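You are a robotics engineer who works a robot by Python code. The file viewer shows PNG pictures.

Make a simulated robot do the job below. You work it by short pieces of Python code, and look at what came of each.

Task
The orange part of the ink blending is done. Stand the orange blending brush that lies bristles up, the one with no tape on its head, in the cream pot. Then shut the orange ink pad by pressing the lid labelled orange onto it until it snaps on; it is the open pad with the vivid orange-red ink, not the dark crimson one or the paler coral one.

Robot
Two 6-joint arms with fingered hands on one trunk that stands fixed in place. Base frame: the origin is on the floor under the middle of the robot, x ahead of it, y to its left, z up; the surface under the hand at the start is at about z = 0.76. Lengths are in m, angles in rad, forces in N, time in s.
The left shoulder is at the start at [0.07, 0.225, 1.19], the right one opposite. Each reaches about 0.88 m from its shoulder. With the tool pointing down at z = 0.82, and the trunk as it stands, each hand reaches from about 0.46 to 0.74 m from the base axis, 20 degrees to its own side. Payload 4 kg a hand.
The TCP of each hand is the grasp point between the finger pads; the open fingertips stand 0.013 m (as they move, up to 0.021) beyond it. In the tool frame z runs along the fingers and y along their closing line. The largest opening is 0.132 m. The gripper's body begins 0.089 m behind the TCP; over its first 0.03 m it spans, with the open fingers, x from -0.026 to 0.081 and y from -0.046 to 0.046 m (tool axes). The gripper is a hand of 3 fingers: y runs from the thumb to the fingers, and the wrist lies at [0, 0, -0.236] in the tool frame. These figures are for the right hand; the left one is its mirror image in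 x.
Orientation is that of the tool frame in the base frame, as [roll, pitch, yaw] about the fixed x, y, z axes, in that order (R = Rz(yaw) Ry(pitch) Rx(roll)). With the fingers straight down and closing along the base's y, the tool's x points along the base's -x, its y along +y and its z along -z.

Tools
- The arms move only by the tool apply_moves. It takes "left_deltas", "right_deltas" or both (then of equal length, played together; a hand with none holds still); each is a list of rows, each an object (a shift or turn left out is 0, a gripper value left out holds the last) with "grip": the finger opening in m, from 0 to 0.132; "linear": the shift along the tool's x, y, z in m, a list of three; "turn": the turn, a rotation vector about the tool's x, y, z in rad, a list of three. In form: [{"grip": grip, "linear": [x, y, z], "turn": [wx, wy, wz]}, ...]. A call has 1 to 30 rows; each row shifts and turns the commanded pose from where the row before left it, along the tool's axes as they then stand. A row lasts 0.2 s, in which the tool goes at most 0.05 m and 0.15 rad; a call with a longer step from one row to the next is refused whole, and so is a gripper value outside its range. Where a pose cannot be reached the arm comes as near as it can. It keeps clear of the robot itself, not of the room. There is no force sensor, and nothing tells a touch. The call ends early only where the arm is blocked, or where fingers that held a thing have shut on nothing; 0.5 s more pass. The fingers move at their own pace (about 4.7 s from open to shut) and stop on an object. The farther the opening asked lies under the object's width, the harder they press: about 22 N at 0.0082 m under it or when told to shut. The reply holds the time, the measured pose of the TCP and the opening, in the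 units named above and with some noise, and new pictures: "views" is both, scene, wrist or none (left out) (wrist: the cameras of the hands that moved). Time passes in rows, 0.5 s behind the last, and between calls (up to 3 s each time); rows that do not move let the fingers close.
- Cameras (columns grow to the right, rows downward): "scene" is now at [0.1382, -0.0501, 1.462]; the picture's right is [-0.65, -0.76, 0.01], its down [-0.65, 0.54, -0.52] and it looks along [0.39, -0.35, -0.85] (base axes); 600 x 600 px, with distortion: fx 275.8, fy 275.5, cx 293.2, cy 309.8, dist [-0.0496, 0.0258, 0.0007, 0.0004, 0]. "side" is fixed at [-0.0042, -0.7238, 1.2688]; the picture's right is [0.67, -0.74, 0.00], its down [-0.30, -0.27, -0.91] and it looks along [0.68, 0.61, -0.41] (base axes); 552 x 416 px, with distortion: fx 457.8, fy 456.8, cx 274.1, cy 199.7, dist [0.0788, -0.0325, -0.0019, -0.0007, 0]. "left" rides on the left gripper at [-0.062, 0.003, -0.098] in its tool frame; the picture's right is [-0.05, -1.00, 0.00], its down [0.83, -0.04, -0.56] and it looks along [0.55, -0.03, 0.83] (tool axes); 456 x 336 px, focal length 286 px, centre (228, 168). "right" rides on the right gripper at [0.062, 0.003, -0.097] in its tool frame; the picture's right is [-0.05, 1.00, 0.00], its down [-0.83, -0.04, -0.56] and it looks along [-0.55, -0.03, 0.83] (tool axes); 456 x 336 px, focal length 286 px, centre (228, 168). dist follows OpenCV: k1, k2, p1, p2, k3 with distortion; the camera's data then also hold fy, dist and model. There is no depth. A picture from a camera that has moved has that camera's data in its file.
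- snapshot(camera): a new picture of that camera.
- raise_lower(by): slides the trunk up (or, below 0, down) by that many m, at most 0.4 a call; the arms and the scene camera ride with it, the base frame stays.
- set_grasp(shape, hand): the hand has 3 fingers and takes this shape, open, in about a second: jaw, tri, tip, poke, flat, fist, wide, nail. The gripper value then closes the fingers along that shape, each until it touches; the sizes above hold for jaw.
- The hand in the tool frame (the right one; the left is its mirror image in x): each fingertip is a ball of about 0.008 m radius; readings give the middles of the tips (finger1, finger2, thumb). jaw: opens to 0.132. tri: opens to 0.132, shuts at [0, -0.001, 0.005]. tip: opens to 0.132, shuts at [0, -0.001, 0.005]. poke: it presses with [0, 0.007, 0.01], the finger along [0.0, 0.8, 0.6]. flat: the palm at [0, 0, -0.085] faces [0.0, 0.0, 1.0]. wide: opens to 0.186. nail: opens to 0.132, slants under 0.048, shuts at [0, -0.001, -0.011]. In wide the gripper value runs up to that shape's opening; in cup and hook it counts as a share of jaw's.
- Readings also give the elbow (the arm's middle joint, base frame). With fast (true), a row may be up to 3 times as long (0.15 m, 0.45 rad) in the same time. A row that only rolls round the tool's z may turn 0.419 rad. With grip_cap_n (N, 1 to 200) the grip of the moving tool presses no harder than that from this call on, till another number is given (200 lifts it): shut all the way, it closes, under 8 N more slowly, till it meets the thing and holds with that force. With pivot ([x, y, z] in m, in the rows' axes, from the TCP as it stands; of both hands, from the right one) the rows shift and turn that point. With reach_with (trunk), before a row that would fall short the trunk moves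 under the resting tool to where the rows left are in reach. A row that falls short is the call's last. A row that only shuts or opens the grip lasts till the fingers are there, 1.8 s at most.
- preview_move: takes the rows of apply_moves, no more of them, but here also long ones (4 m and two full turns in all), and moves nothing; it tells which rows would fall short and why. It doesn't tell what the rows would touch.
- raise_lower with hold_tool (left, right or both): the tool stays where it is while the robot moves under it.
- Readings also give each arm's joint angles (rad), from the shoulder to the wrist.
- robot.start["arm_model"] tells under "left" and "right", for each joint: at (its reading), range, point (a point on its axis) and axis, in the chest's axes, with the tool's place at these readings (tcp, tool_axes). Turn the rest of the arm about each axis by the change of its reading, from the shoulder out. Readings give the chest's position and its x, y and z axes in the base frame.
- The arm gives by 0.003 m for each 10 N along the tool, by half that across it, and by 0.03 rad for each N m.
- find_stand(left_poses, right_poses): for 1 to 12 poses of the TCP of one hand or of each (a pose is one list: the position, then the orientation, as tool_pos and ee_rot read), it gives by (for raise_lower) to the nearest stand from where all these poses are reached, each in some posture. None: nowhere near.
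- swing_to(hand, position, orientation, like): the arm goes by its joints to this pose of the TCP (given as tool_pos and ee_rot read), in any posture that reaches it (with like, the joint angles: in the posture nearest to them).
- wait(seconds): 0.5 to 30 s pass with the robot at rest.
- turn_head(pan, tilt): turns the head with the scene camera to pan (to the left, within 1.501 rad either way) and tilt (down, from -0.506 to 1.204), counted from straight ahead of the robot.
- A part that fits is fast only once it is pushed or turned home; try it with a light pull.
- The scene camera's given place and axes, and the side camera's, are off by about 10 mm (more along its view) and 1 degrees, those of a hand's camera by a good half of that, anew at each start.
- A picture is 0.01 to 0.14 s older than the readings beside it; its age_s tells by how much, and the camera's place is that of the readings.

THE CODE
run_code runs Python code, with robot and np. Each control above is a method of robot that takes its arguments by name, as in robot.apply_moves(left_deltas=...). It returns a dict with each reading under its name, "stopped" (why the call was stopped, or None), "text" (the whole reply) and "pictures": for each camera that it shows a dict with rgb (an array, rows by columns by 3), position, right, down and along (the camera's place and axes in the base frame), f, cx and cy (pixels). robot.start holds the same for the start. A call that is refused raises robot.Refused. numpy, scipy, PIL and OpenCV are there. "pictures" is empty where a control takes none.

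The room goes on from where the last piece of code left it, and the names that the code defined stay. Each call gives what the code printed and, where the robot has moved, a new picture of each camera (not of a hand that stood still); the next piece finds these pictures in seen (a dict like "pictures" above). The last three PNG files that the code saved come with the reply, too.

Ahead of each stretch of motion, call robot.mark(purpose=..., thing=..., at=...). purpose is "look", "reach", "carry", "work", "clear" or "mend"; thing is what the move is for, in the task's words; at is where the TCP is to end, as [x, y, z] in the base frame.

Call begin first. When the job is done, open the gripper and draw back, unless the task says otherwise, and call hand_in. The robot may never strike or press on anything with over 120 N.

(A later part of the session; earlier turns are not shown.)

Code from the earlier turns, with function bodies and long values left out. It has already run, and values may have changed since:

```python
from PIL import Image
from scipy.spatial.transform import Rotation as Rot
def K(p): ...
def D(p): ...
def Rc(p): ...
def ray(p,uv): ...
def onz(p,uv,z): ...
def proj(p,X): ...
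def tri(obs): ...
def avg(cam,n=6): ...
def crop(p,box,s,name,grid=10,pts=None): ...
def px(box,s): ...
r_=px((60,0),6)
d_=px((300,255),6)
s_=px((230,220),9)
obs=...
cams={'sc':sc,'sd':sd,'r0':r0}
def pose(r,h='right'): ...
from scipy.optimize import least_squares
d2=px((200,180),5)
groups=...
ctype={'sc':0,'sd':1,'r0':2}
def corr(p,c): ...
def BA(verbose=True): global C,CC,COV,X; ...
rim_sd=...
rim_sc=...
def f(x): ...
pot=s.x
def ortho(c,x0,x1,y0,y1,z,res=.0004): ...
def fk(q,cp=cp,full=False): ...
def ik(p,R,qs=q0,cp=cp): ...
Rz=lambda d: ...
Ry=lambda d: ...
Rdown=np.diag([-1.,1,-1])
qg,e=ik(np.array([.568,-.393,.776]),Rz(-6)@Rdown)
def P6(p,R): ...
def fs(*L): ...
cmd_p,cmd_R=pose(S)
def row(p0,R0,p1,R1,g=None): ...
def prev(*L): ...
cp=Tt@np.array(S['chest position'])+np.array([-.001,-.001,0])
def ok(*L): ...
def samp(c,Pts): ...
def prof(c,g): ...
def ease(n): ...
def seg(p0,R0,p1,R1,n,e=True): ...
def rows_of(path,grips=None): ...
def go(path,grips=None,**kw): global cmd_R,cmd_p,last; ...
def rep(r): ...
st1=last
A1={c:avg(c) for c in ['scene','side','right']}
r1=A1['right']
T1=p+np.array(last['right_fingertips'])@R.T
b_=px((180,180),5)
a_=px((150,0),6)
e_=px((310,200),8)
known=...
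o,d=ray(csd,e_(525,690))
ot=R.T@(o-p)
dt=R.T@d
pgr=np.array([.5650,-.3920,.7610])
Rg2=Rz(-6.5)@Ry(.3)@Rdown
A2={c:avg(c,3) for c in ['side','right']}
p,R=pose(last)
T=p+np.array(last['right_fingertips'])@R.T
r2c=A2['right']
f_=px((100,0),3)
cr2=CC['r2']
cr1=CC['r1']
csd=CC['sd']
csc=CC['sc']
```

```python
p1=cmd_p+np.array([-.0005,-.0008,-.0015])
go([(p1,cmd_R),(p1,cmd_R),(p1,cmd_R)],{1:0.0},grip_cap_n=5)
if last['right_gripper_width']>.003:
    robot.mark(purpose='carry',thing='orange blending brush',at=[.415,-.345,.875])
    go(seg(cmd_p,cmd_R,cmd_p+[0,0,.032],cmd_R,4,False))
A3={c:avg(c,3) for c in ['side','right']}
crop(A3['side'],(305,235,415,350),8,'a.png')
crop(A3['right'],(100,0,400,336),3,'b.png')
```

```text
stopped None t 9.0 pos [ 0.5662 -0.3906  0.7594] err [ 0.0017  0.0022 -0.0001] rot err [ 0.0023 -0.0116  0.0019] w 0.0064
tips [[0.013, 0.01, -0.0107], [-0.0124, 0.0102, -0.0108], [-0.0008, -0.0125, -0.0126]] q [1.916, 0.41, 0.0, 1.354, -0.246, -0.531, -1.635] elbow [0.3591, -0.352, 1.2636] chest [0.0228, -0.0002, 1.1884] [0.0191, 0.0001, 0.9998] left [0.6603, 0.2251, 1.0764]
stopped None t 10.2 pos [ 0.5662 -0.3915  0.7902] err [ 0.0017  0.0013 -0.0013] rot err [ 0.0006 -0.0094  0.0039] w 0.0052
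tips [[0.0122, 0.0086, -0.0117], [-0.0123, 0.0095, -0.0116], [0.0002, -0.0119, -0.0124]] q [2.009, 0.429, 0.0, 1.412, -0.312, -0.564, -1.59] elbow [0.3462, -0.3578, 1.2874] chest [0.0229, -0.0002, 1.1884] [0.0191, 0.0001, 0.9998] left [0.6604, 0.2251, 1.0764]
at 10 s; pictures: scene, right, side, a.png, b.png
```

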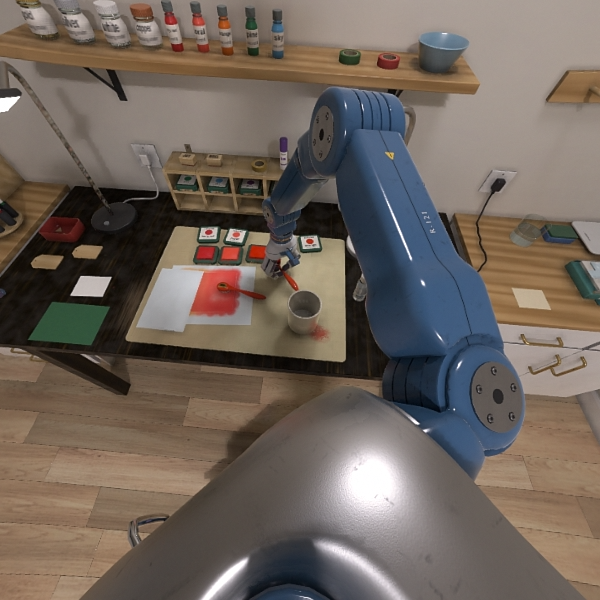

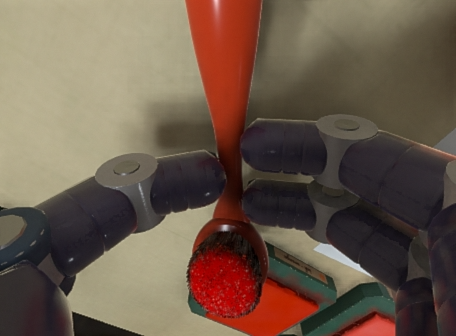

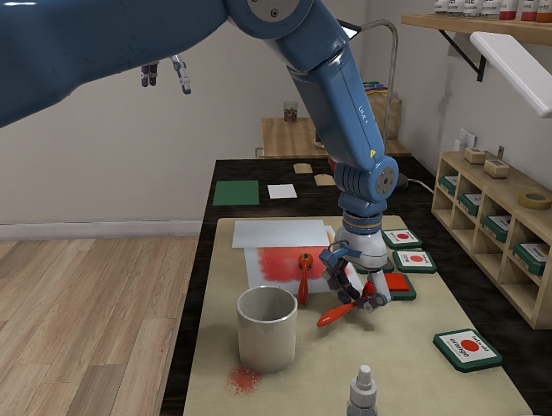

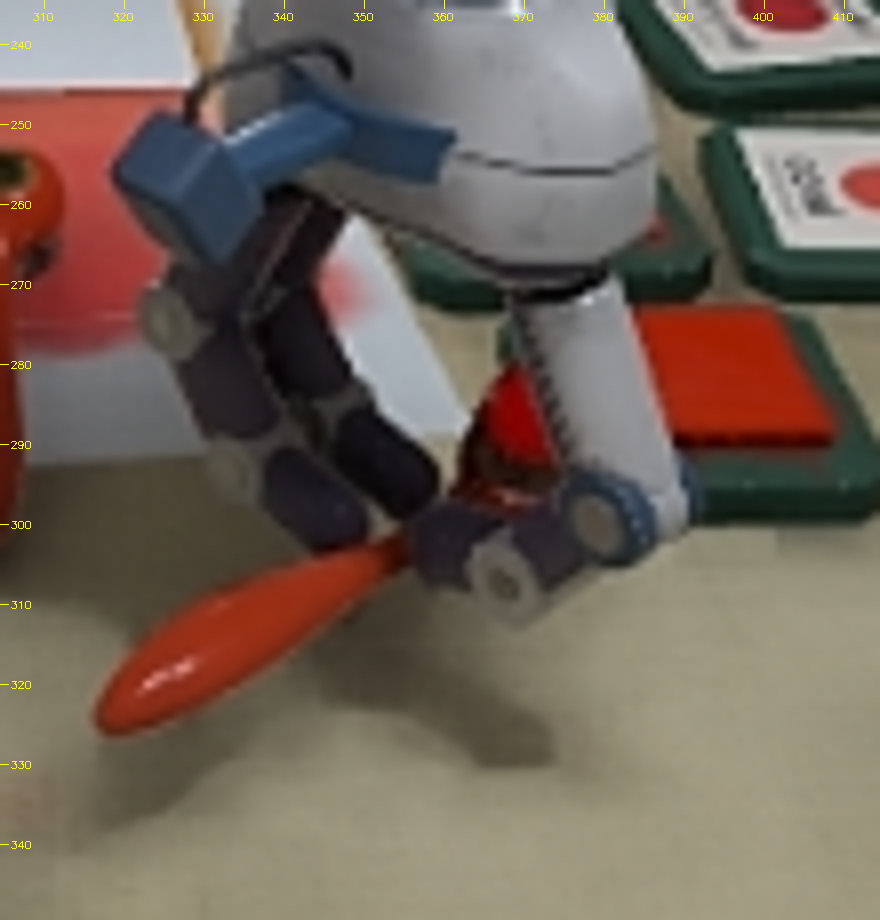

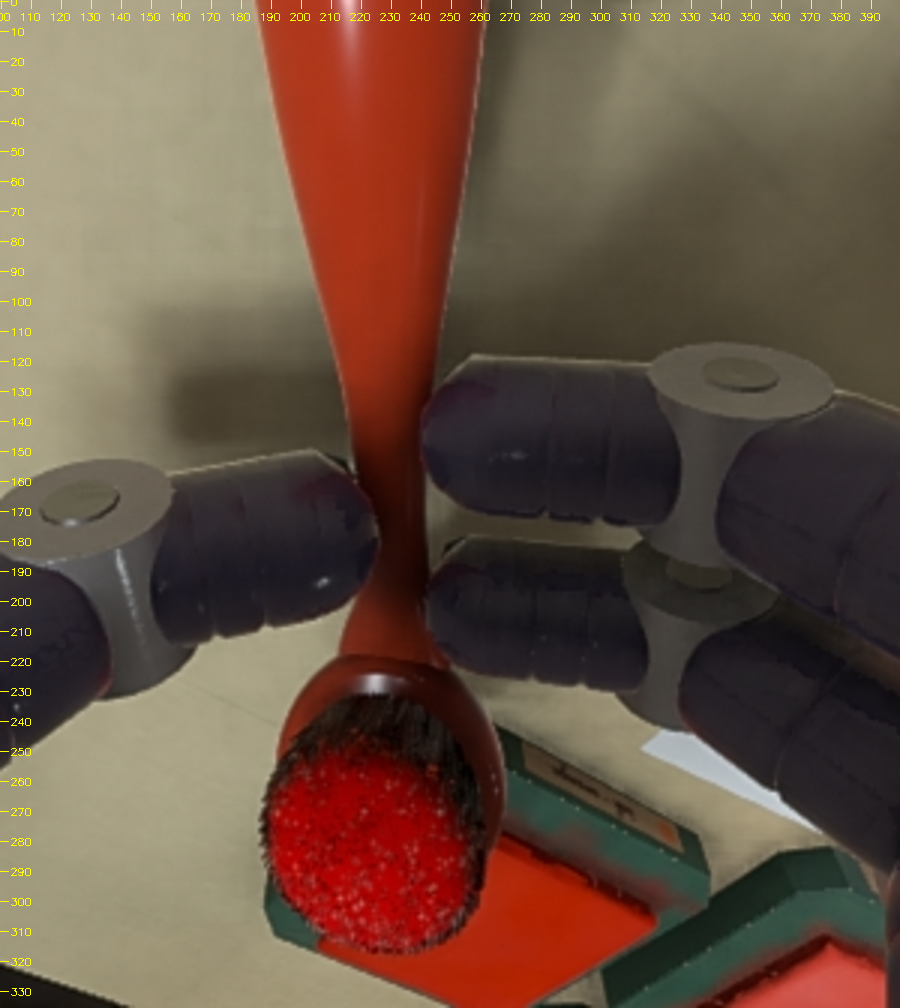

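```python
def f(x):
    return [np.linalg.norm(onz(c,uv,x[2])[:2]-x[:2])-x[3] for c,L in [(csd,rim_sd),(csc,rim_sc)] for uv in L]
pot=least_squares(f,pot).x; print('pot',pot)
# inner bottom: far edge of the floor seen from the scene camera
for z in (.765,.77,.775,.78): print(z,np.linalg.norm(onz(csc,s_(660,805),z)[:2]-pot[:2]))
p,R=pose(last); o,d=ray(csd,px((305,235),8)(97,724)); ot=R.T@(o-p); dt=R.T@d; print('tail in tool',ot+dt*(-.002-ot[1])/dt[1])
tail_t=np.array([.099,-.002,-.009])
def handpts(w):
    h=(w-.005)/2; L=[]
    ch=[[(x,.009+h,-.0115,.0085),(x,.031+h,-.022,.011),(x,.048+h*.7,-.046,.012),(x,.03,-.09,.014)] for x in (.012,-.012)]+[[(0,-.012-h,-.012,.0095),(0,-.033-h,-.02,.012),(0,-.055-h*.7,-.043,.014),(0,-.03,-.09,.014)]]
    ch.append([(.065,0,-.1,.022),(.03,0,-.12,.02)])
    for c in ch:
        c=np.array(c)
        for a,b in zip(c[:-1],c[1:]): L+=[a+(b-a)*t for t in np.linspace(0,1,8)]
    return np.array(L)
def potd(Pw):
    rr=np.linalg.norm(Pw[:,:2]-pot[:2],axis=1)-pot[3]; dz=np.maximum(Pw[:,2]-(pot[2]-.001),0); return np.hypot(rr,dz)-.0022
def clear(p,R,w):
    H=handpts(w); return (potd(p+H[:,:3]@R.T)-H[:,3]).min()
def bclear(p,R):
    g=np.linspace(0.003,.16,30); rad=np.interp(g,[0,.03,.06,.09,.11,.135,.16],[.003,.0085,.0075,.004,.005,.016,.008])
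    B=tail_t-np.outer(g,[1,0,0]); return (potd(p+B@R.T)-rad).min()
cp2=cp+np.array([.0045,0,.11])
def potpose(psi,th,ro,off,z):
    R=Rz(psi)@Ry(-th)@Rdown@Rz(ro); ax=-R[:,0]; u=np.r_[ax[:2]/np.linalg.norm(ax[:2]),0]
    return np.array([pot[0],pot[1],z])+u*off-R@tail_t,R
for psi in (-20,-30):
 for th in (65,72,80):
  for ro in (0,8):
    for off in (-.012,0):
        for z in np.arange(.77,.81,.001):
            p,R=potpose(psi,th,ro,off,z)
            if min(clear(p,R,.005),clear(p,R,.036))>.004: break
        q,e=ik(p,R,qg,cp2); q2,e2=ik(*potpose(psi,th-15,ro,off+.01,.875),q,cp2)
        print(psi,th,ro,off,'tail z',round(z,3),'bc',round(bclear(p,R),3),q.round(2),round(e,3),q2.round(2),round(e2,3))
```

```text
pot [ 0.4053 -0.341   0.8584  0.0426]
0.765 0.040121957451272255
0.77 0.03708330554918372
0.775 0.03404620071303068
0.78 0.031011097486790942
tail in tool [ 0.0934 -0.002  -0.0109]
-20 65 0 -0.012 tail z 0.792 bc 0.015 [ 1.52  0.32  0.    2.16  0.02  1.79 -1.53] 0.0 [ 2.07  0.71  0.    2.37 -0.03  1.25 -1.99] 0.0
-20 65 0 0 tail z 0.801 bc 0.006 [ 1.57  0.35  0.    2.17 -0.    1.75 -1.56] 0.0 [ 2.08  0.7   0.    2.34 -0.02  1.21 -1.99] 0.0
-20 65 8 -0.012 tail z 0.787 bc 0.011 [ 1.51  0.36  0.    2.14 -0.02  1.78 -1.41] 0.0 [ 2.09  0.86  0.    2.37 -0.08  1.23 -1.98] 0.0
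-20 65 8 0 tail z 0.801 bc 0.005 [ 1.57  0.43  0.    2.17 -0.08  1.75 -1.47] 0.0 [ 2.11  0.87  0.    2.34 -0.07  1.18 -1.99] 0.0
-20 72 0 -0.012 tail z 0.789 bc 0.023 [ 1.41  0.25  0.    2.1   0.09  1.96 -1.46] 0.0 [ 1.96  0.65  0.    2.4  -0.1   1.48 -1.9 ] 0.0
-20 72 0 0 tail z 0.789 bc 0.012 [ 1.44  0.26  0.    2.09  0.08  1.92 -1.48] 0.0 [ 1.98  0.65  0.    2.37 -0.09  1.44 -1.9 ] 0.0
-20 72 8 -0.012 tail z 0.784 bc 0.02 [ 1.4   0.29  0.    2.08  0.05  1.95 -1.34] 0.0 [ 1.98  0.8   0.    2.4  -0.18  1.44 -1.87] 0.0
-20 72 8 0 tail z 0.783 bc 0.008 [ 1.41  0.32  0.    2.06  0.01  1.92 -1.36] 0.0 [ 2.01  0.83  0.    2.37 -0.18  1.4  -1.9 ] 0.0
-20 80 0 -0.012 tail z 0.787 bc 0.025 [ 1.36  0.15  0.    2.06  0.25  2.01 -1.38] 0.02 [ 1.82  0.55  0.    2.4  -0.12  1.74 -1.78] 0.0
-20 80 0 0 tail z 0.787 bc 0.022 [ 1.36  0.19  0.    2.03  0.19  2.01 -1.41] 0.015 [ 1.85  0.56  0.    2.38 -0.12  1.7  -1.79] 0.0
-20 80 8 -0.012 tail z 0.783 bc 0.025 [ 1.35  0.2   0.    2.03  0.19  2.01 -1.26] 0.019 [ 1.83  0.68  0.    2.4  -0.22  1.71 -1.74] 0.0
-20 80 8 0 tail z 0.782 bc 0.018 [ 1.35  0.26  0.    2.01  0.11  2.01 -1.3 ] 0.015 [ 1.86  0.73  0.    2.37 -0.24  1.66 -1.78] 0.0
-30 65 0 -0.012 tail z 0.792 bc 0.015 [ 1.54  0.15  0.    2.15  0.34  1.73 -1.34] 0.0 [ 2.04  0.52  0.    2.37  0.18  1.29 -1.76] 0.0
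-30 65 0 0 tail z 0.801 bc 0.006 [ 1.58  0.19  0.    2.16  0.31  1.7  -1.38] 0.0 [ 2.06  0.54  0.    2.34  0.18  1.26 -1.79] 0.0
-30 65 8 -0.012 tail z 0.787 bc 0.011 [ 1.51  0.19  0.    2.13  0.3   1.74 -1.22] 0.0 [ 2.05  0.64  0.    2.38  0.13  1.31 -1.71] 0.0
-30 65 8 0 tail z 0.801 bc 0.005 [ 1.57  0.26  0.    2.16  0.24  1.73 -1.27] 0.0 [ 2.07  0.68  0.    2.35  0.12  1.27 -1.76] 0.0
-30 72 0 -0.012 tail z 0.789 bc 0.023 [ 1.43  0.08  0.    2.09  0.44  1.87 -1.27] 0.0 [ 1.94  0.41  0.    2.39  0.19  1.51 -1.63] 0.0
-30 72 0 0 tail z 0.789 bc 0.012 [ 1.45  0.11  0.    2.08  0.41  1.85 -1.3 ] 0.0 [ 1.96  0.44  0.    2.36  0.17  1.47 -1.66] 0.0
-30 72 8 -0.012 tail z 0.784 bc 0.02 [ 1.41  0.12  0.    2.08  0.4   1.88 -1.15] 0.0 [ 1.95  0.54  0.    2.4   0.11  1.52 -1.58] 0.0
-30 72 8 0 tail z 0.783 bc 0.008 [ 1.42  0.17  0.    2.06  0.35  1.87 -1.18] 0.0 [ 1.97  0.59  0.    2.37  0.08  1.49 -1.63] 0.0
-30 80 0 -0.012 tail z 0.787 bc 0.025 [ 1.33  0.02  0.    2.01  0.56  2.01 -1.21] 0.001 [ 1.82  0.28  0.    2.39  0.26  1.73 -1.48] 0.0
-30 80 0 0 tail z 0.787 bc 0.022 [ 1.34  0.05  0.    2.    0.52  1.99 -1.24] 0.0 [ 1.84  0.32  0.    2.37  0.23  1.7  -1.52] 0.0
-30 80 8 -0.012 tail z 0.783 bc 0.025 [ 1.31  0.04  0.    2.    0.53  2.01 -1.08] 0.002 [ 1.81  0.39  0.    2.4   0.16  1.76 -1.42] 0.0
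-30 80 8 0 tail z 0.782 bc 0.018 [ 1.32  0.1   0.    1.99  0.47  2.01 -1.11] 0.001 [ 1.84  0.46  0.    2.38  0.11  1.73 -1.48] 0.0
at 10 s; pictures: none, as the robot has not moved
```

```python
tail_t=np.array([.097,-.002,-.010])
e0=pose(last)[0]-cmd_p
r=robot.raise_lower(by=.11); cmd_p=cmd_p+[0,0,.11]; rep(r); last=r
cmd_p,cmd_R=pose(r)
pA,RA=potpose(-25,55,6,.002,.876); pB,RB=potpose(-25,70,8,-.006,.785)
def segpt(p0,R0,p1,R1,n,pt):
    return [(p-R@pt,R) for p,R in seg(p0+R0@pt,R0,p1+R1@pt,R1,n)]
path=segpt(cmd_p,cmd_R,pA,RA,12,tail_t)
t=robot.preview_move(right_deltas=rows_of(path+segpt(pA,RA,pB,RB,8,tail_t)))['text']; print(t)
print([round(min(clear(p,R,.005),bclear(p,R)),3) for p,R in path+segpt(pA,RA,pB,RB,8,tail_t)])
if t.startswith('every') and r['right_gripper_width']>.003: go(path)
```

```text
stopped None t 12.1 pos [ 0.5674 -0.3906  0.9006] err [ 0.0029  0.0022 -0.0009] rot err [ 0.0022 -0.0035 -0.0032] w 0.0052
tips [[0.0122, 0.0086, -0.0117], [-0.0123, 0.0095, -0.0116], [0.0002, -0.0119, -0.0124]] q [2.011, 0.429, 0.0, 1.415, -0.318, -0.567, -1.58] elbow [0.3472, -0.3616, 1.397] chest [0.0246, 0.0003, 1.2996] [0.0198, -0.0001, 0.9998] left [0.6601, 0.2243, 1.1851]
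right hand would fall short: row 8, 9, 10, 11, 12, 13, 14, 15, 16, 17, 18, 19 (row 8: joint 4 at its end (1 is at the shoulder); short by 0.005 m and 0.052 rad; another posture of the arm reaches the last pose; with reach_with the robot looks for a place from which the rows are in reach)
right fingertips at the last pose, as now bent (base frame): [[0.425, -0.351, 0.866], [0.431, -0.357, 0.888], [0.418, -0.372, 0.874]]
[np.float64(0.056), np.float64(0.051), np.float64(0.046), np.float64(0.041), np.float64(0.036), np.float64(0.032), np.float64(0.029), np.float64(0.029), np.float64(0.03), np.float64(0.032), np.float64(0.034), np.float64(0.036), np.float64(0.032), np.float64(0.026), np.float64(0.02), np.float64(0.016), np.float64(0.013), np.float64(0.009), np.float64(0.01), np.float64(0.003)]
at 12 s; pictures: scene, right, left, side
```

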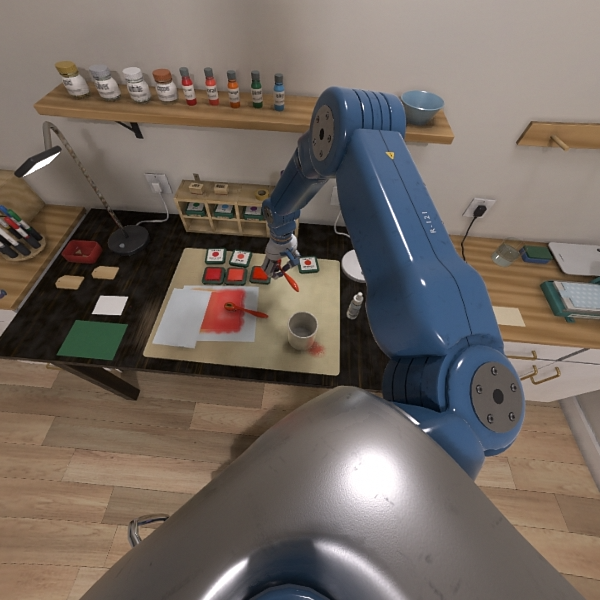

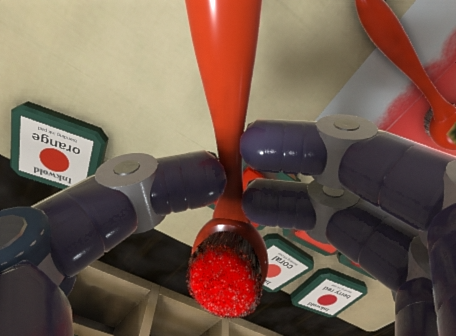

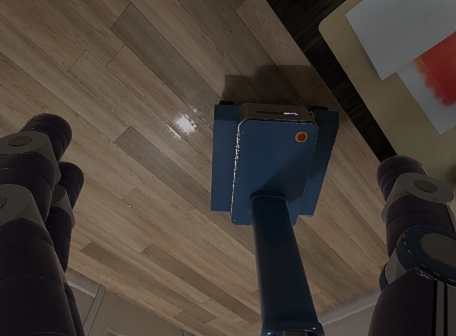

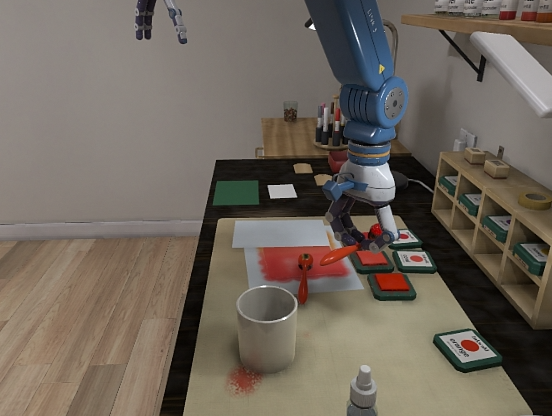

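```python
st4=last; A4={c:avg(c) for c in ['right','scene']}
qc=np.array(last['right_joint angles']); cp2=cp2+(pose(last)[0]-fk(qc,cp2)[0]); print(cp2-cp,Rot.from_matrix(fk(qc,cp2)[1]@cmd_R.T).as_rotvec())
q=qc
for i,(p,R) in enumerate(path+segpt(pA,RA,pB,RB,8,tail_t)):
    q,e=ik(p,R,q,cp2); print(i+1,q.round(2),round(e,4))
for psi in (-10,-25,-40):
  for th in (30,35,40,45,50):
    p,R=potpose(psi,th,0,.008,.872); print(psi,th,ik(p,R,qc,cp2)[0].round(2),prev((p,R))[:110].split('\n')[0])
```

```text
[0.0023 0.0014 0.1091] [-0.0004  0.0011  0.0014]
1 [ 2.05  0.45  0.    1.49 -0.4  -0.48 -1.49] 0.0
2 [ 2.1   0.48  0.    1.59 -0.57 -0.38 -1.33] 0.0
3 [ 2.15  0.52  0.    1.7  -0.91 -0.28 -0.98] 0.0
4 [ 2.19  0.57  0.    1.82 -1.58 -0.24 -0.32] 0.0
5 [ 2.23  0.63  0.    1.93 -2.23 -0.32  0.32] 0.0
6 [ 2.26  0.69  0.    2.05 -2.59 -0.47  0.65] 0.0
7 [ 2.26  0.74  0.    2.15 -2.79 -0.65  0.84] 0.0
8 [ 2.25  0.76  0.    2.22 -2.86 -0.81  0.94] 0.0068
9 [ 2.21  0.65  0.    2.28 -2.86 -0.95  1.1 ] 0.0182
10 [ 2.11  0.48  0.    2.32 -2.86 -1.14  1.35] 0.0239
11 [ 2.03  0.38  0.    2.35 -2.86 -1.3   1.51] 0.0247
12 [ 1.97  0.34  0.    2.36 -2.86 -1.42  1.6 ] 0.0235
13 [ 1.92  0.31  0.    2.35 -2.86 -1.47  1.65] 0.0232
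14 [ 1.85  0.28  0.    2.33 -2.86 -1.53  1.7 ] 0.0223
15 [ 1.77  0.25  0.    2.29 -2.86 -1.61  1.75] 0.0206
16 [ 1.68  0.22  0.    2.25 -2.86 -1.68  1.8 ] 0.0182
17 [ 1.6   0.21  0.    2.2  -2.86 -1.74  1.84] 0.0154
18 [ 1.53  0.2   0.    2.15 -2.86 -1.79  1.87] 0.0126
19 [ 1.48  0.19  0.    2.11 -2.86 -1.83  1.89] 0.0101
20 [ 1.44  0.18  0.    2.08 -2.86 -1.86  1.91] 0.0083
-10 30 [ 2.21  0.68  0.    2.14 -2.86 -0.55  0.8 ] right hand would fall short: row 1 (row 1: the arm can't take that pose from this posture; short by 0.034 m an
-10 35 [ 2.19  0.74  0.    2.21  0.11  0.71 -2.25] right hand would fall short: row 1 (row 1: the arm can't take that pose from this posture; short by 0.045 m an
-10 40 [ 2.18  0.8   0.    2.26  0.    0.84 -2.23] right hand would fall short: row 1 (row 1: joint 4 at its end (1 is at the shoulder); short by 0.022 m and 0.1
-10 45 [ 2.15  0.84  0.    2.3  -0.1   0.97 -2.21] right hand would fall short: row 1 (row 1: the arm can't take that pose from this posture; short by 0.059 m an
-10 50 [ 2.1   0.87  0.    2.33 -0.2   1.1  -2.18] right hand would fall short: row 1 (row 1: joint 4 at its end (1 is at the shoulder); short by 0.039 m and 0.3
-25 30 [ 2.18  0.65  0.    2.15 -2.75 -0.66  0.97] every row is in reach
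-25 35 [ 2.17  0.66  0.    2.21 -2.86 -0.8   1.06] every row is in reach
-25 40 [ 2.16  0.59  0.    2.25 -2.86 -0.91  1.14] right hand would fall short: row 1 (row 1: joint 4 at its end (1 is at the shoulder); short by 0.007 m and 0.0
-25 45 [ 2.1   0.64  0.    2.3   0.13  1.09 -1.94] right hand would fall short: row 1 (row 1: joint 4 at its end (1 is at the shoulder); short by 0.016 m and 0.1
-25 50 [ 2.05  0.61  0.    2.33  0.08  1.25 -1.87] right hand would fall short: row 1 (row 1: joint 4 at its end (1 is at the shoulder); short by 0.027 m and 0.2
-40 30 [ 2.18  0.61  0.    2.14 -2.57 -0.71  1.09] every row is in reach
-40 35 [ 2.16  0.58  0.    2.2  -2.66 -0.84  1.22] every row is in reach
-40 40 [ 2.13  0.53  0.    2.24 -2.72 -0.97  1.33] every row is in reach
-40 45 [ 2.08  0.46  0.    2.28 -2.75 -1.1   1.43] every row is in reach
-40 50 [ 2.03  0.38  0.    2.31 -2.75 -1.24  1.54] every row is in reach
at 12 s; pictures: scene, side
```

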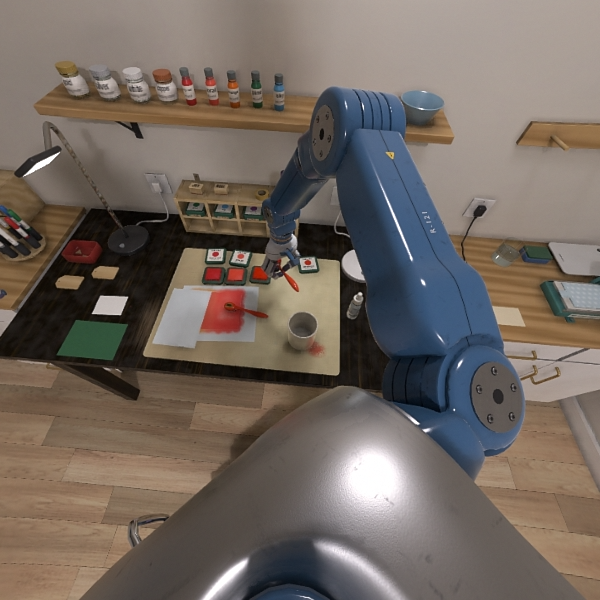

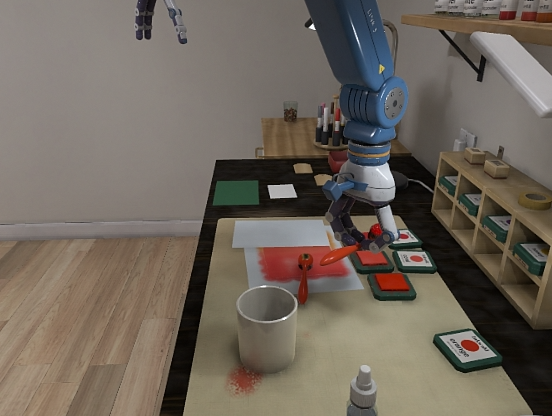

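```python
pA,RA=potpose(-43,52,5,.002,.876); pB,RB=potpose(-43,71,8,-.007,.785)
path=segpt(cmd_p,cmd_R,pA,RA,14,tail_t); full=path+segpt(pA,RA,pB,RB,8,tail_t)
q=qc
for i,(p,R) in enumerate(full):
    q,e=ik(p,R,q,cp2); print(i+1,q.round(2),round(e,4),round(min(clear(p,R,.005),bclear(p,R)),3))
t=robot.preview_move(right_deltas=rows_of(full))['text']; print(t)
if t.startswith('every'):
    robot.mark(purpose='carry',thing='orange blending brush, to the cream pot',at=[float(v) for v in pB])
    go(path)
```

```text
1 [ 2.04  0.45  0.    1.48 -0.4  -0.5  -1.49] 0.0 0.056
2 [ 2.08  0.47  0.    1.55 -0.53 -0.42 -1.34] 0.0 0.053
3 [ 2.12  0.49  0.    1.64 -0.76 -0.34 -1.08] 0.0 0.049
4 [ 2.16  0.52  0.    1.73 -1.17 -0.29 -0.65] 0.0 0.044
5 [ 2.19  0.55  0.    1.83 -1.7  -0.3  -0.09] 0.0 0.039
6 [ 2.22  0.58  0.    1.93 -2.13 -0.38  0.37] 0.0 0.035
7 [ 2.23  0.61  0.    2.02 -2.4  -0.5   0.68] 0.0 0.032
8 [ 2.23  0.62  0.    2.1  -2.56 -0.65  0.89] 0.0 0.029
9 [ 2.21  0.61  0.    2.18 -2.66 -0.8   1.07] 0.0 0.029
10 [ 2.18  0.58  0.    2.24 -2.72 -0.94  1.22] 0.0 0.029
11 [ 2.14  0.53  0.    2.28 -2.75 -1.06  1.36] 0.0 0.031
12 [ 2.09  0.47  0.    2.31 -2.75 -1.17  1.49] 0.0 0.032
13 [ 2.05  0.41  0.    2.33 -2.73 -1.25  1.6 ] 0.0 0.034
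14 [ 2.02  0.35  0.    2.34 -2.7  -1.31  1.69] 0.0 0.035
15 [ 1.97  0.31  0.    2.33 -2.69 -1.34  1.75] 0.0 0.031
16 [ 1.9   0.25  0.    2.31 -2.67 -1.4   1.82] 0.0 0.025
17 [ 1.82  0.18  0.    2.28 -2.63 -1.46  1.9 ] 0.0 0.02
18 [ 1.73  0.11  0.    2.24 -2.58 -1.52  1.98] 0.0 0.016
19 [ 1.65  0.06  0.    2.18 -2.53 -1.57  2.03] 0.0 0.013
20 [ 1.57  0.02  0.    2.13 -2.48 -1.62  2.07] 0.0 0.01
21 [ 1.51 -0.01  0.    2.08 -2.44 -1.66  2.1 ] 0.0 0.01
22 [ 1.47 -0.03  0.    2.04 -2.41 -1.68  2.11] 0.0 0.003
every row is in reach
right fingertips at the last pose, as now bent (base frame): [[0.42, -0.354, 0.866], [0.423, -0.363, 0.888], [0.406, -0.373, 0.875]]
stopped None t 16.0 pos [ 0.4496 -0.3946  0.9451] err [-0.0019 -0.0013 -0.001 ] rot err [-0.0043 -0.0031  0.0007] w 0.0049
tips [[0.0124, 0.0088, -0.0107], [-0.0123, 0.0095, -0.0116], [0.0002, -0.0119, -0.0124]] q [2.011, 0.354, 0.0, 2.347, -2.709, -1.318, 1.691] elbow [0.3585, -0.3394, 1.4013] chest [0.0256, -0.0003, 1.2993] [0.0192, -0.0003, 0.9998] left [0.6595, 0.2245, 1.187]
at 16 s; pictures: scene, right, side
```

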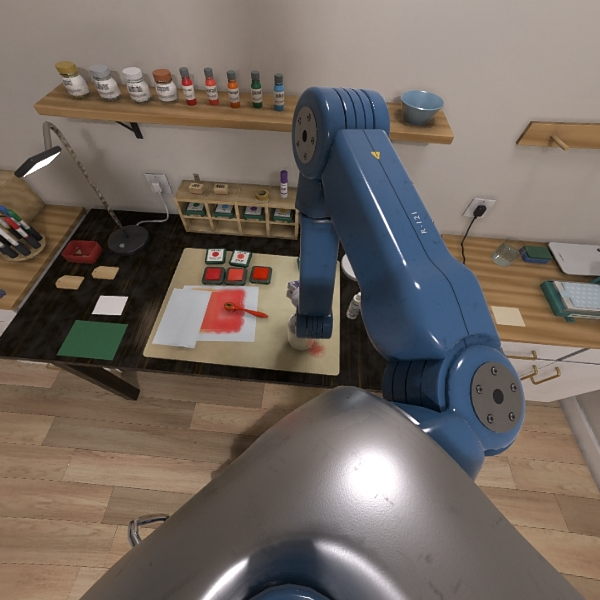

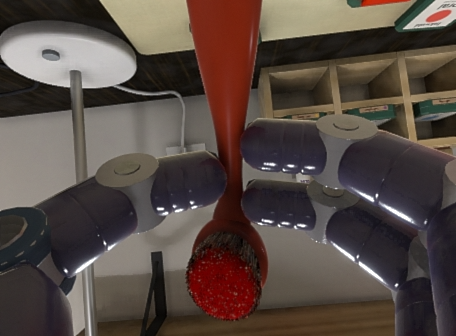

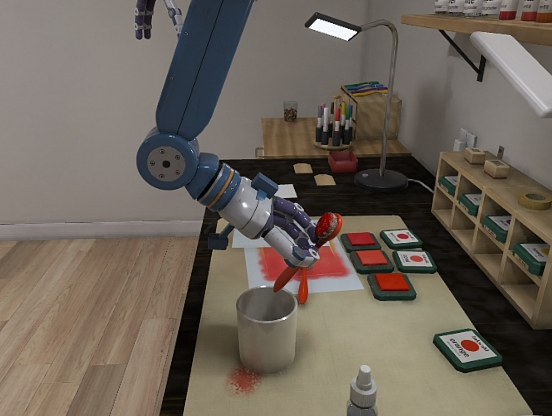

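```python
A5={c:avg(c,3) for c in ['side','right']}; st5=last
p,R=pose(last); H=handpts(.005)
ang=np.linspace(0,2*np.pi,24); rimP=np.c_[pot[0]+pot[3]*np.cos(ang),pot[1]+pot[3]*np.sin(ang),np.full(24,pot[2])]
crop(A5['side'],(190,160,360,380),6,'a.png',pts=proj(csd,np.vstack([p+R@tail_t,p+H[:,:3]@R.T,rimP])))
```

```text
at 16 s; pictures: a.png
```

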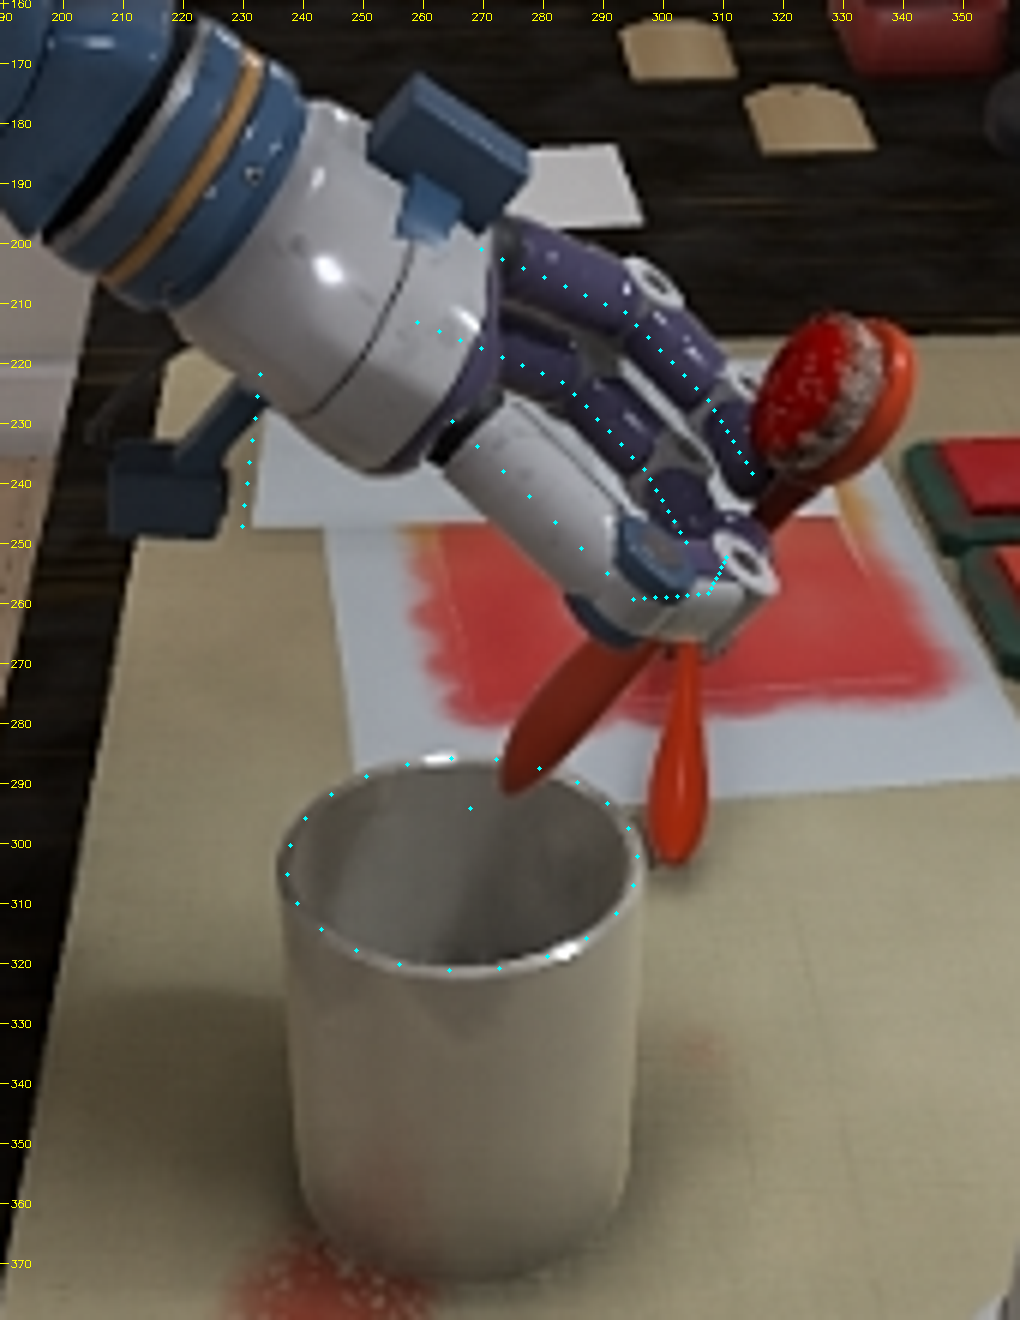

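```python
o,d=ray(csd,px((190,160),6)(508,793)); ot=R.T@(o-p); dt=R.T@d; print('tail in tool',ot+dt*(-.002-ot[1])/dt[1])
tail_t=np.array([.093,-.002,-.004])
def bclear(p,R):
    g=np.linspace(0.003,.155,30); rad=np.interp(g,[0,.03,.06,.09,.11,.135,.16],[.003,.0085,.0075,.004,.005,.016,.008])
    B=tail_t-np.outer(g,[1,0,.03]); return (potd(p+B@R.T)-rad).min()
for z in np.arange(.775,.81,.001):
    pB,RB=potpose(-43,74,8,-.005,z)
    if min(clear(pB,RB,.005),clear(pB,RB,.04))>.004: break
print(z,pB,bclear(pB,RB))
path=segpt(cmd_p,cmd_R,pB,RB,9,tail_t)
print([round(float(min(clear(p,R,.005),bclear(p,R))),3) for p,R in path])
t=robot.preview_move(right_deltas=rows_of(path))['text']; print(t)
if t.startswith('every'): go(path)
A6={c:avg(c,3) for c in ['side']}
p,R=pose(last)
crop(A6['side'],(170,220,340,380),6,'a.png',pts=proj(csd,np.vstack([p+R@tail_t])))
```

```text
tail in tool [ 0.0879 -0.002  -0.0056]
0.787 [ 0.4176 -0.3643  0.8747] 0.01846924875045058
[0.027, 0.023, 0.018, 0.015, 0.014, 0.014, 0.015, 0.01, 0.004]
every row is in reach
right fingertips at the last pose, as now bent (base frame): [[0.414, -0.349, 0.867], [0.416, -0.356, 0.89], [0.399, -0.366, 0.876]]
stopped None t 18.8 pos [ 0.4182 -0.3644  0.8734] err [ 0.0006 -0.0001 -0.0013] rot err [ 0.0003 -0.0027 -0.0003] w 0.0049
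tips [[0.0124, 0.0088, -0.0107], [-0.0123, 0.0095, -0.0116], [0.0002, -0.0119, -0.0124]] q [1.428, -0.066, 0.0, 2.014, -2.349, -1.728, 2.138] elbow [0.3807, -0.2036, 1.2245] chest [0.0256, 0.0, 1.2993] [0.0192, -0.0001, 0.9998] left [0.6595, 0.2247, 1.1869]
at 19 s; pictures: scene, right, side, a.png
```

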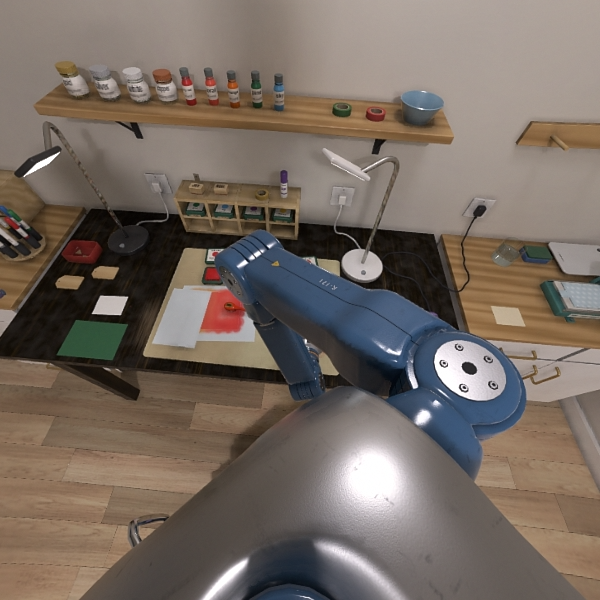

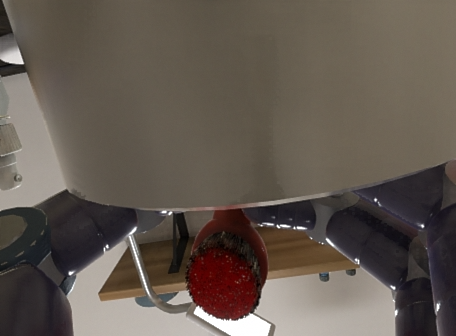

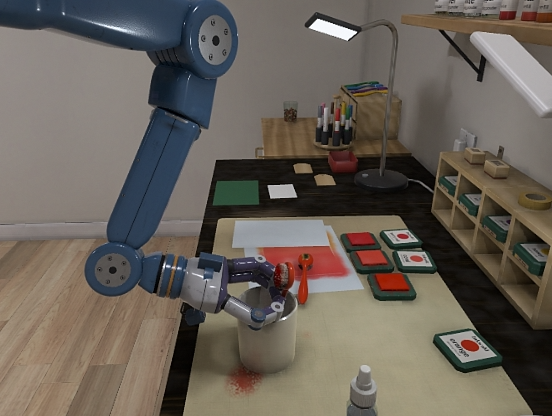

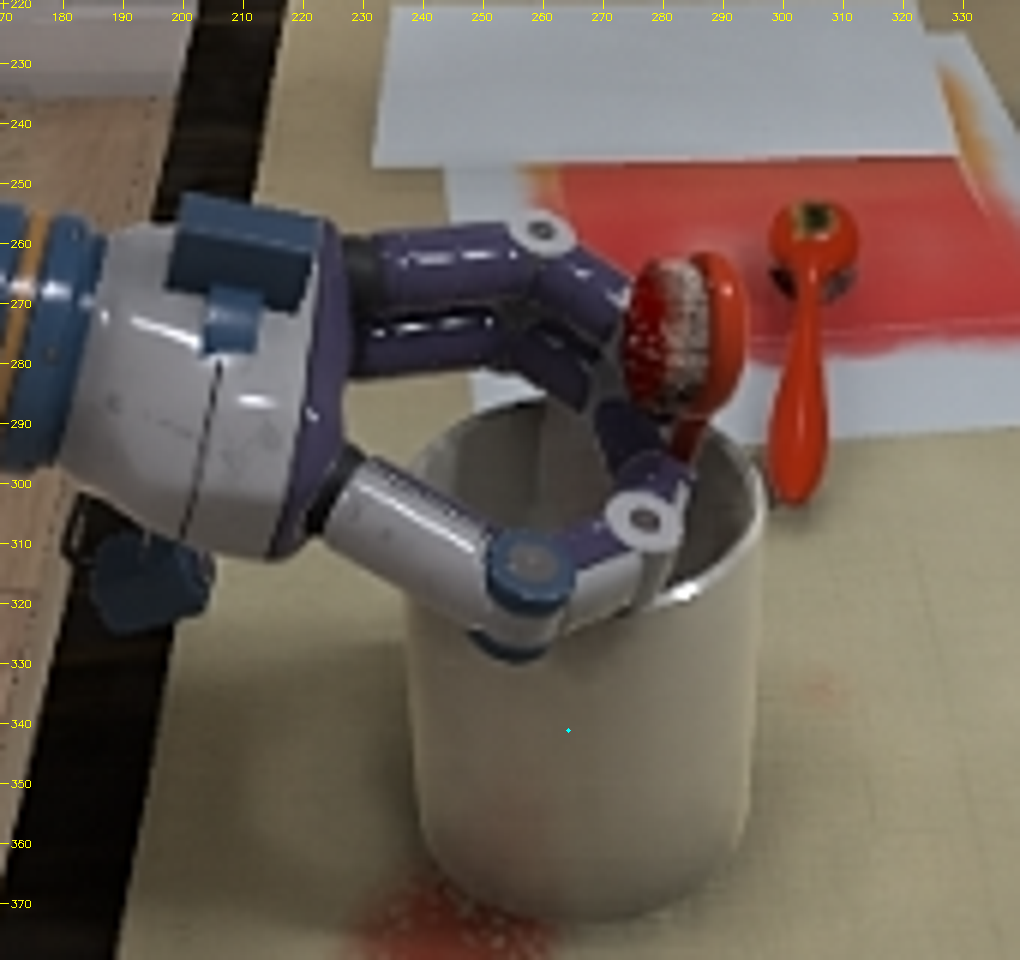

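```python
sc6=corr(seen['scene'],C[0]); crop(seen['scene'],(310,135,410,200),8,'b.png')
robot.mark(purpose='clear',thing='orange blending brush in the cream pot',at=[float(v) for v in cmd_p])
go([(cmd_p,cmd_R)],{0:.042})
A6={c:avg(c,3) for c in ['side']}
crop(A6['side'],(170,220,340,380),6,'a.png')
```

```text
stopped None t 20.3 pos [ 0.4184 -0.3643  0.8735] err [ 0.0008 -0.     -0.0012] rot err [ 0.0003 -0.0027 -0.0003] w 0.0414
tips [[0.0122, 0.0299, -0.0107], [-0.0119, 0.0287, -0.011], [0.0001, -0.0296, -0.0118]] q [1.428, -0.066, 0.0, 2.014, -2.349, -1.728, 2.138] elbow [0.3807, -0.2036, 1.2245] chest [0.0256, 0.0001, 1.2993] [0.0192, 0.0, 0.9998] left [0.6595, 0.2248, 1.1869]
at 20 s; pictures: scene, right, side, b.png, a.png
```

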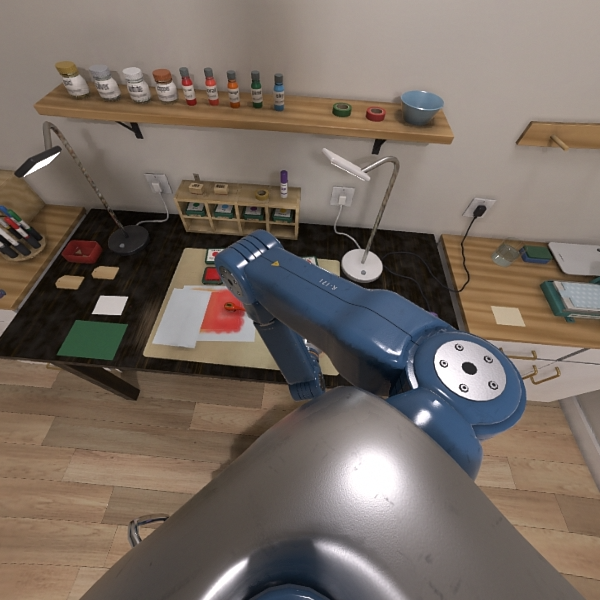

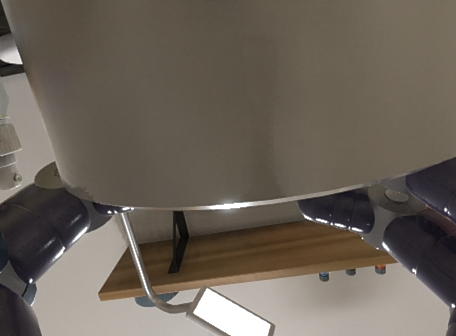

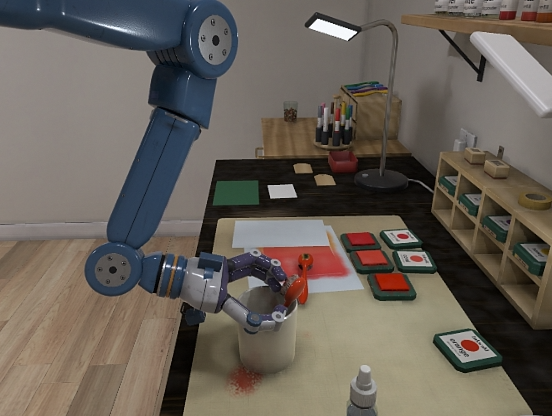

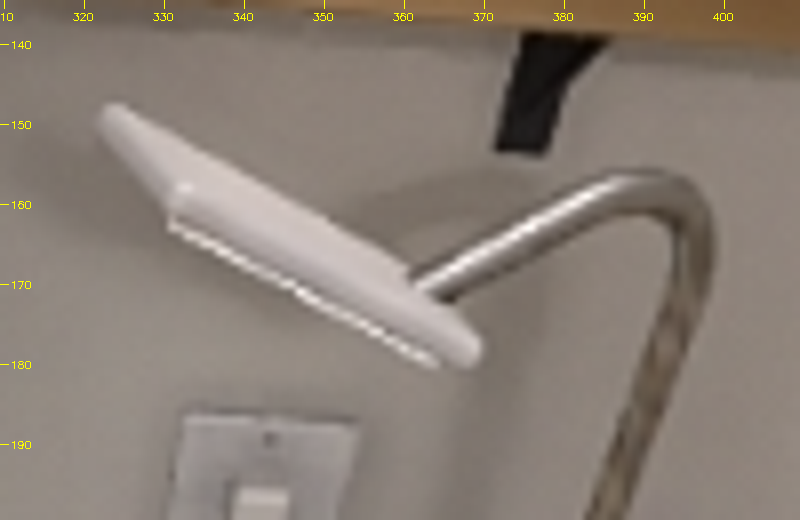

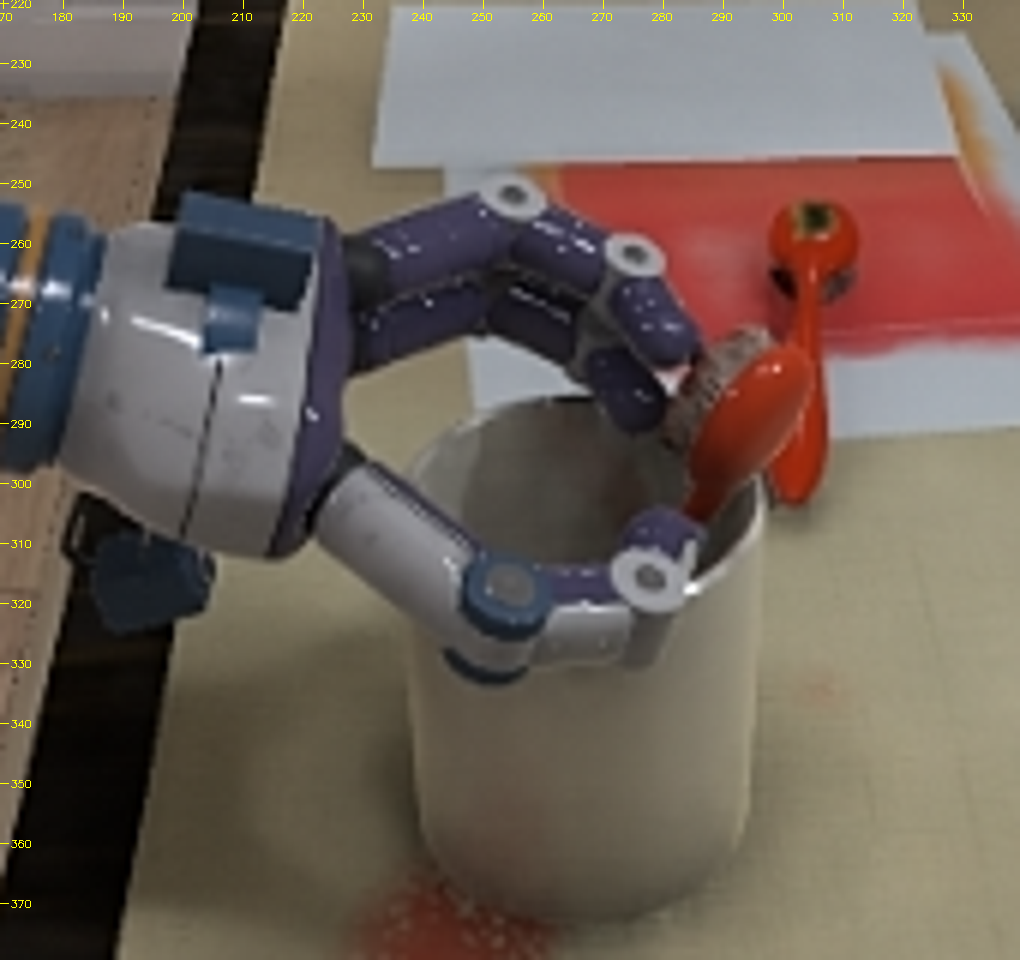

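```python
l_=px((310,135),8)
print('lamp',tri([(sc6,l_(110,115)),(csd,(473,35))]),tri([(sc6,l_(180,200)),(csd,(510,37))]),tri([(sc6,l_(472,352)),(csd,(541,113))]))
r4=A4['right']; cams['r4']=r4; ctype['r4']=2
crop(r4,(0,90,120,200),10,'a.png')
for yaw in (-124.4,-34.4):
    print('lid',yaw,fs(([.616,-.562,.778],Rz(yaw)@Rdown)))
print('pad',fs(([.689,-.394,.79],Rz(-135.6)@Rdown)))
def lean(az,d): return Rot.from_rotvec(np.radians(d)*np.array([np.sin(np.radians(az)),-np.cos(np.radians(az)),0])).as_matrix()
for d in (1,2,3,5,8):
    print(d,fs(([.616,-.562,.778],lean(-33,d)@Rz(-124.4)@Rdown)),fs(([.689,-.394,.79],lean(-16,d)@Rz(-135.6)@Rdown)))
mid=([.56,-.39,.9],Rz(-90)@Rdown)
print(prev((pA,RA),mid,([.616,-.562,.778],Rz(-124.4)@Rdown)))
print(prev((pA,RA),mid,([.689,-.394,.79],Rz(-135.6)@Rdown)))
```

```text
lamp (array([ 0.5689, -0.5164,  1.2309]), [0.0082, 0.0082]) (array([ 0.5634, -0.5487,  1.216 ]), [0.0083, 0.0083]) (array([ 0.4949, -0.6155,  1.1643]), [0.002, 0.002])
lid -124.4 by: None
lid -34.4 by: None
pad by: None
1 by: None by: None
2 by: None by: None
3 by: None by: None
5 by: None by: None
8 by: -0.3 by: -0.3
right hand would fall short: row 3 (row 3: the arm is stretched; short by 0.07 m and 0.192 rad; the last pose is in reach with the trunk moved by -0.25 m; with reach_with the robot looks for a place from which the rows are in reach)
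right fingertips at the last pose, as now bent (base frame): [[0.646, -0.57, 0.79], [0.633, -0.59, 0.79], [0.591, -0.546, 0.791]]
right hand would fall short: row 3 (row 3: the arm is stretched; short by 0.054 m and 0.262 rad; the last pose is in reach with the trunk moved by -0.2 m; with reach_with the robot looks for a place from which the rows are in reach)
right fingertips at the last pose, as now bent (base frame): [[0.717, -0.407, 0.802], [0.7, -0.424, 0.802], [0.667, -0.374, 0.803]]
at 20 s; pictures: scene, side, a.png
```

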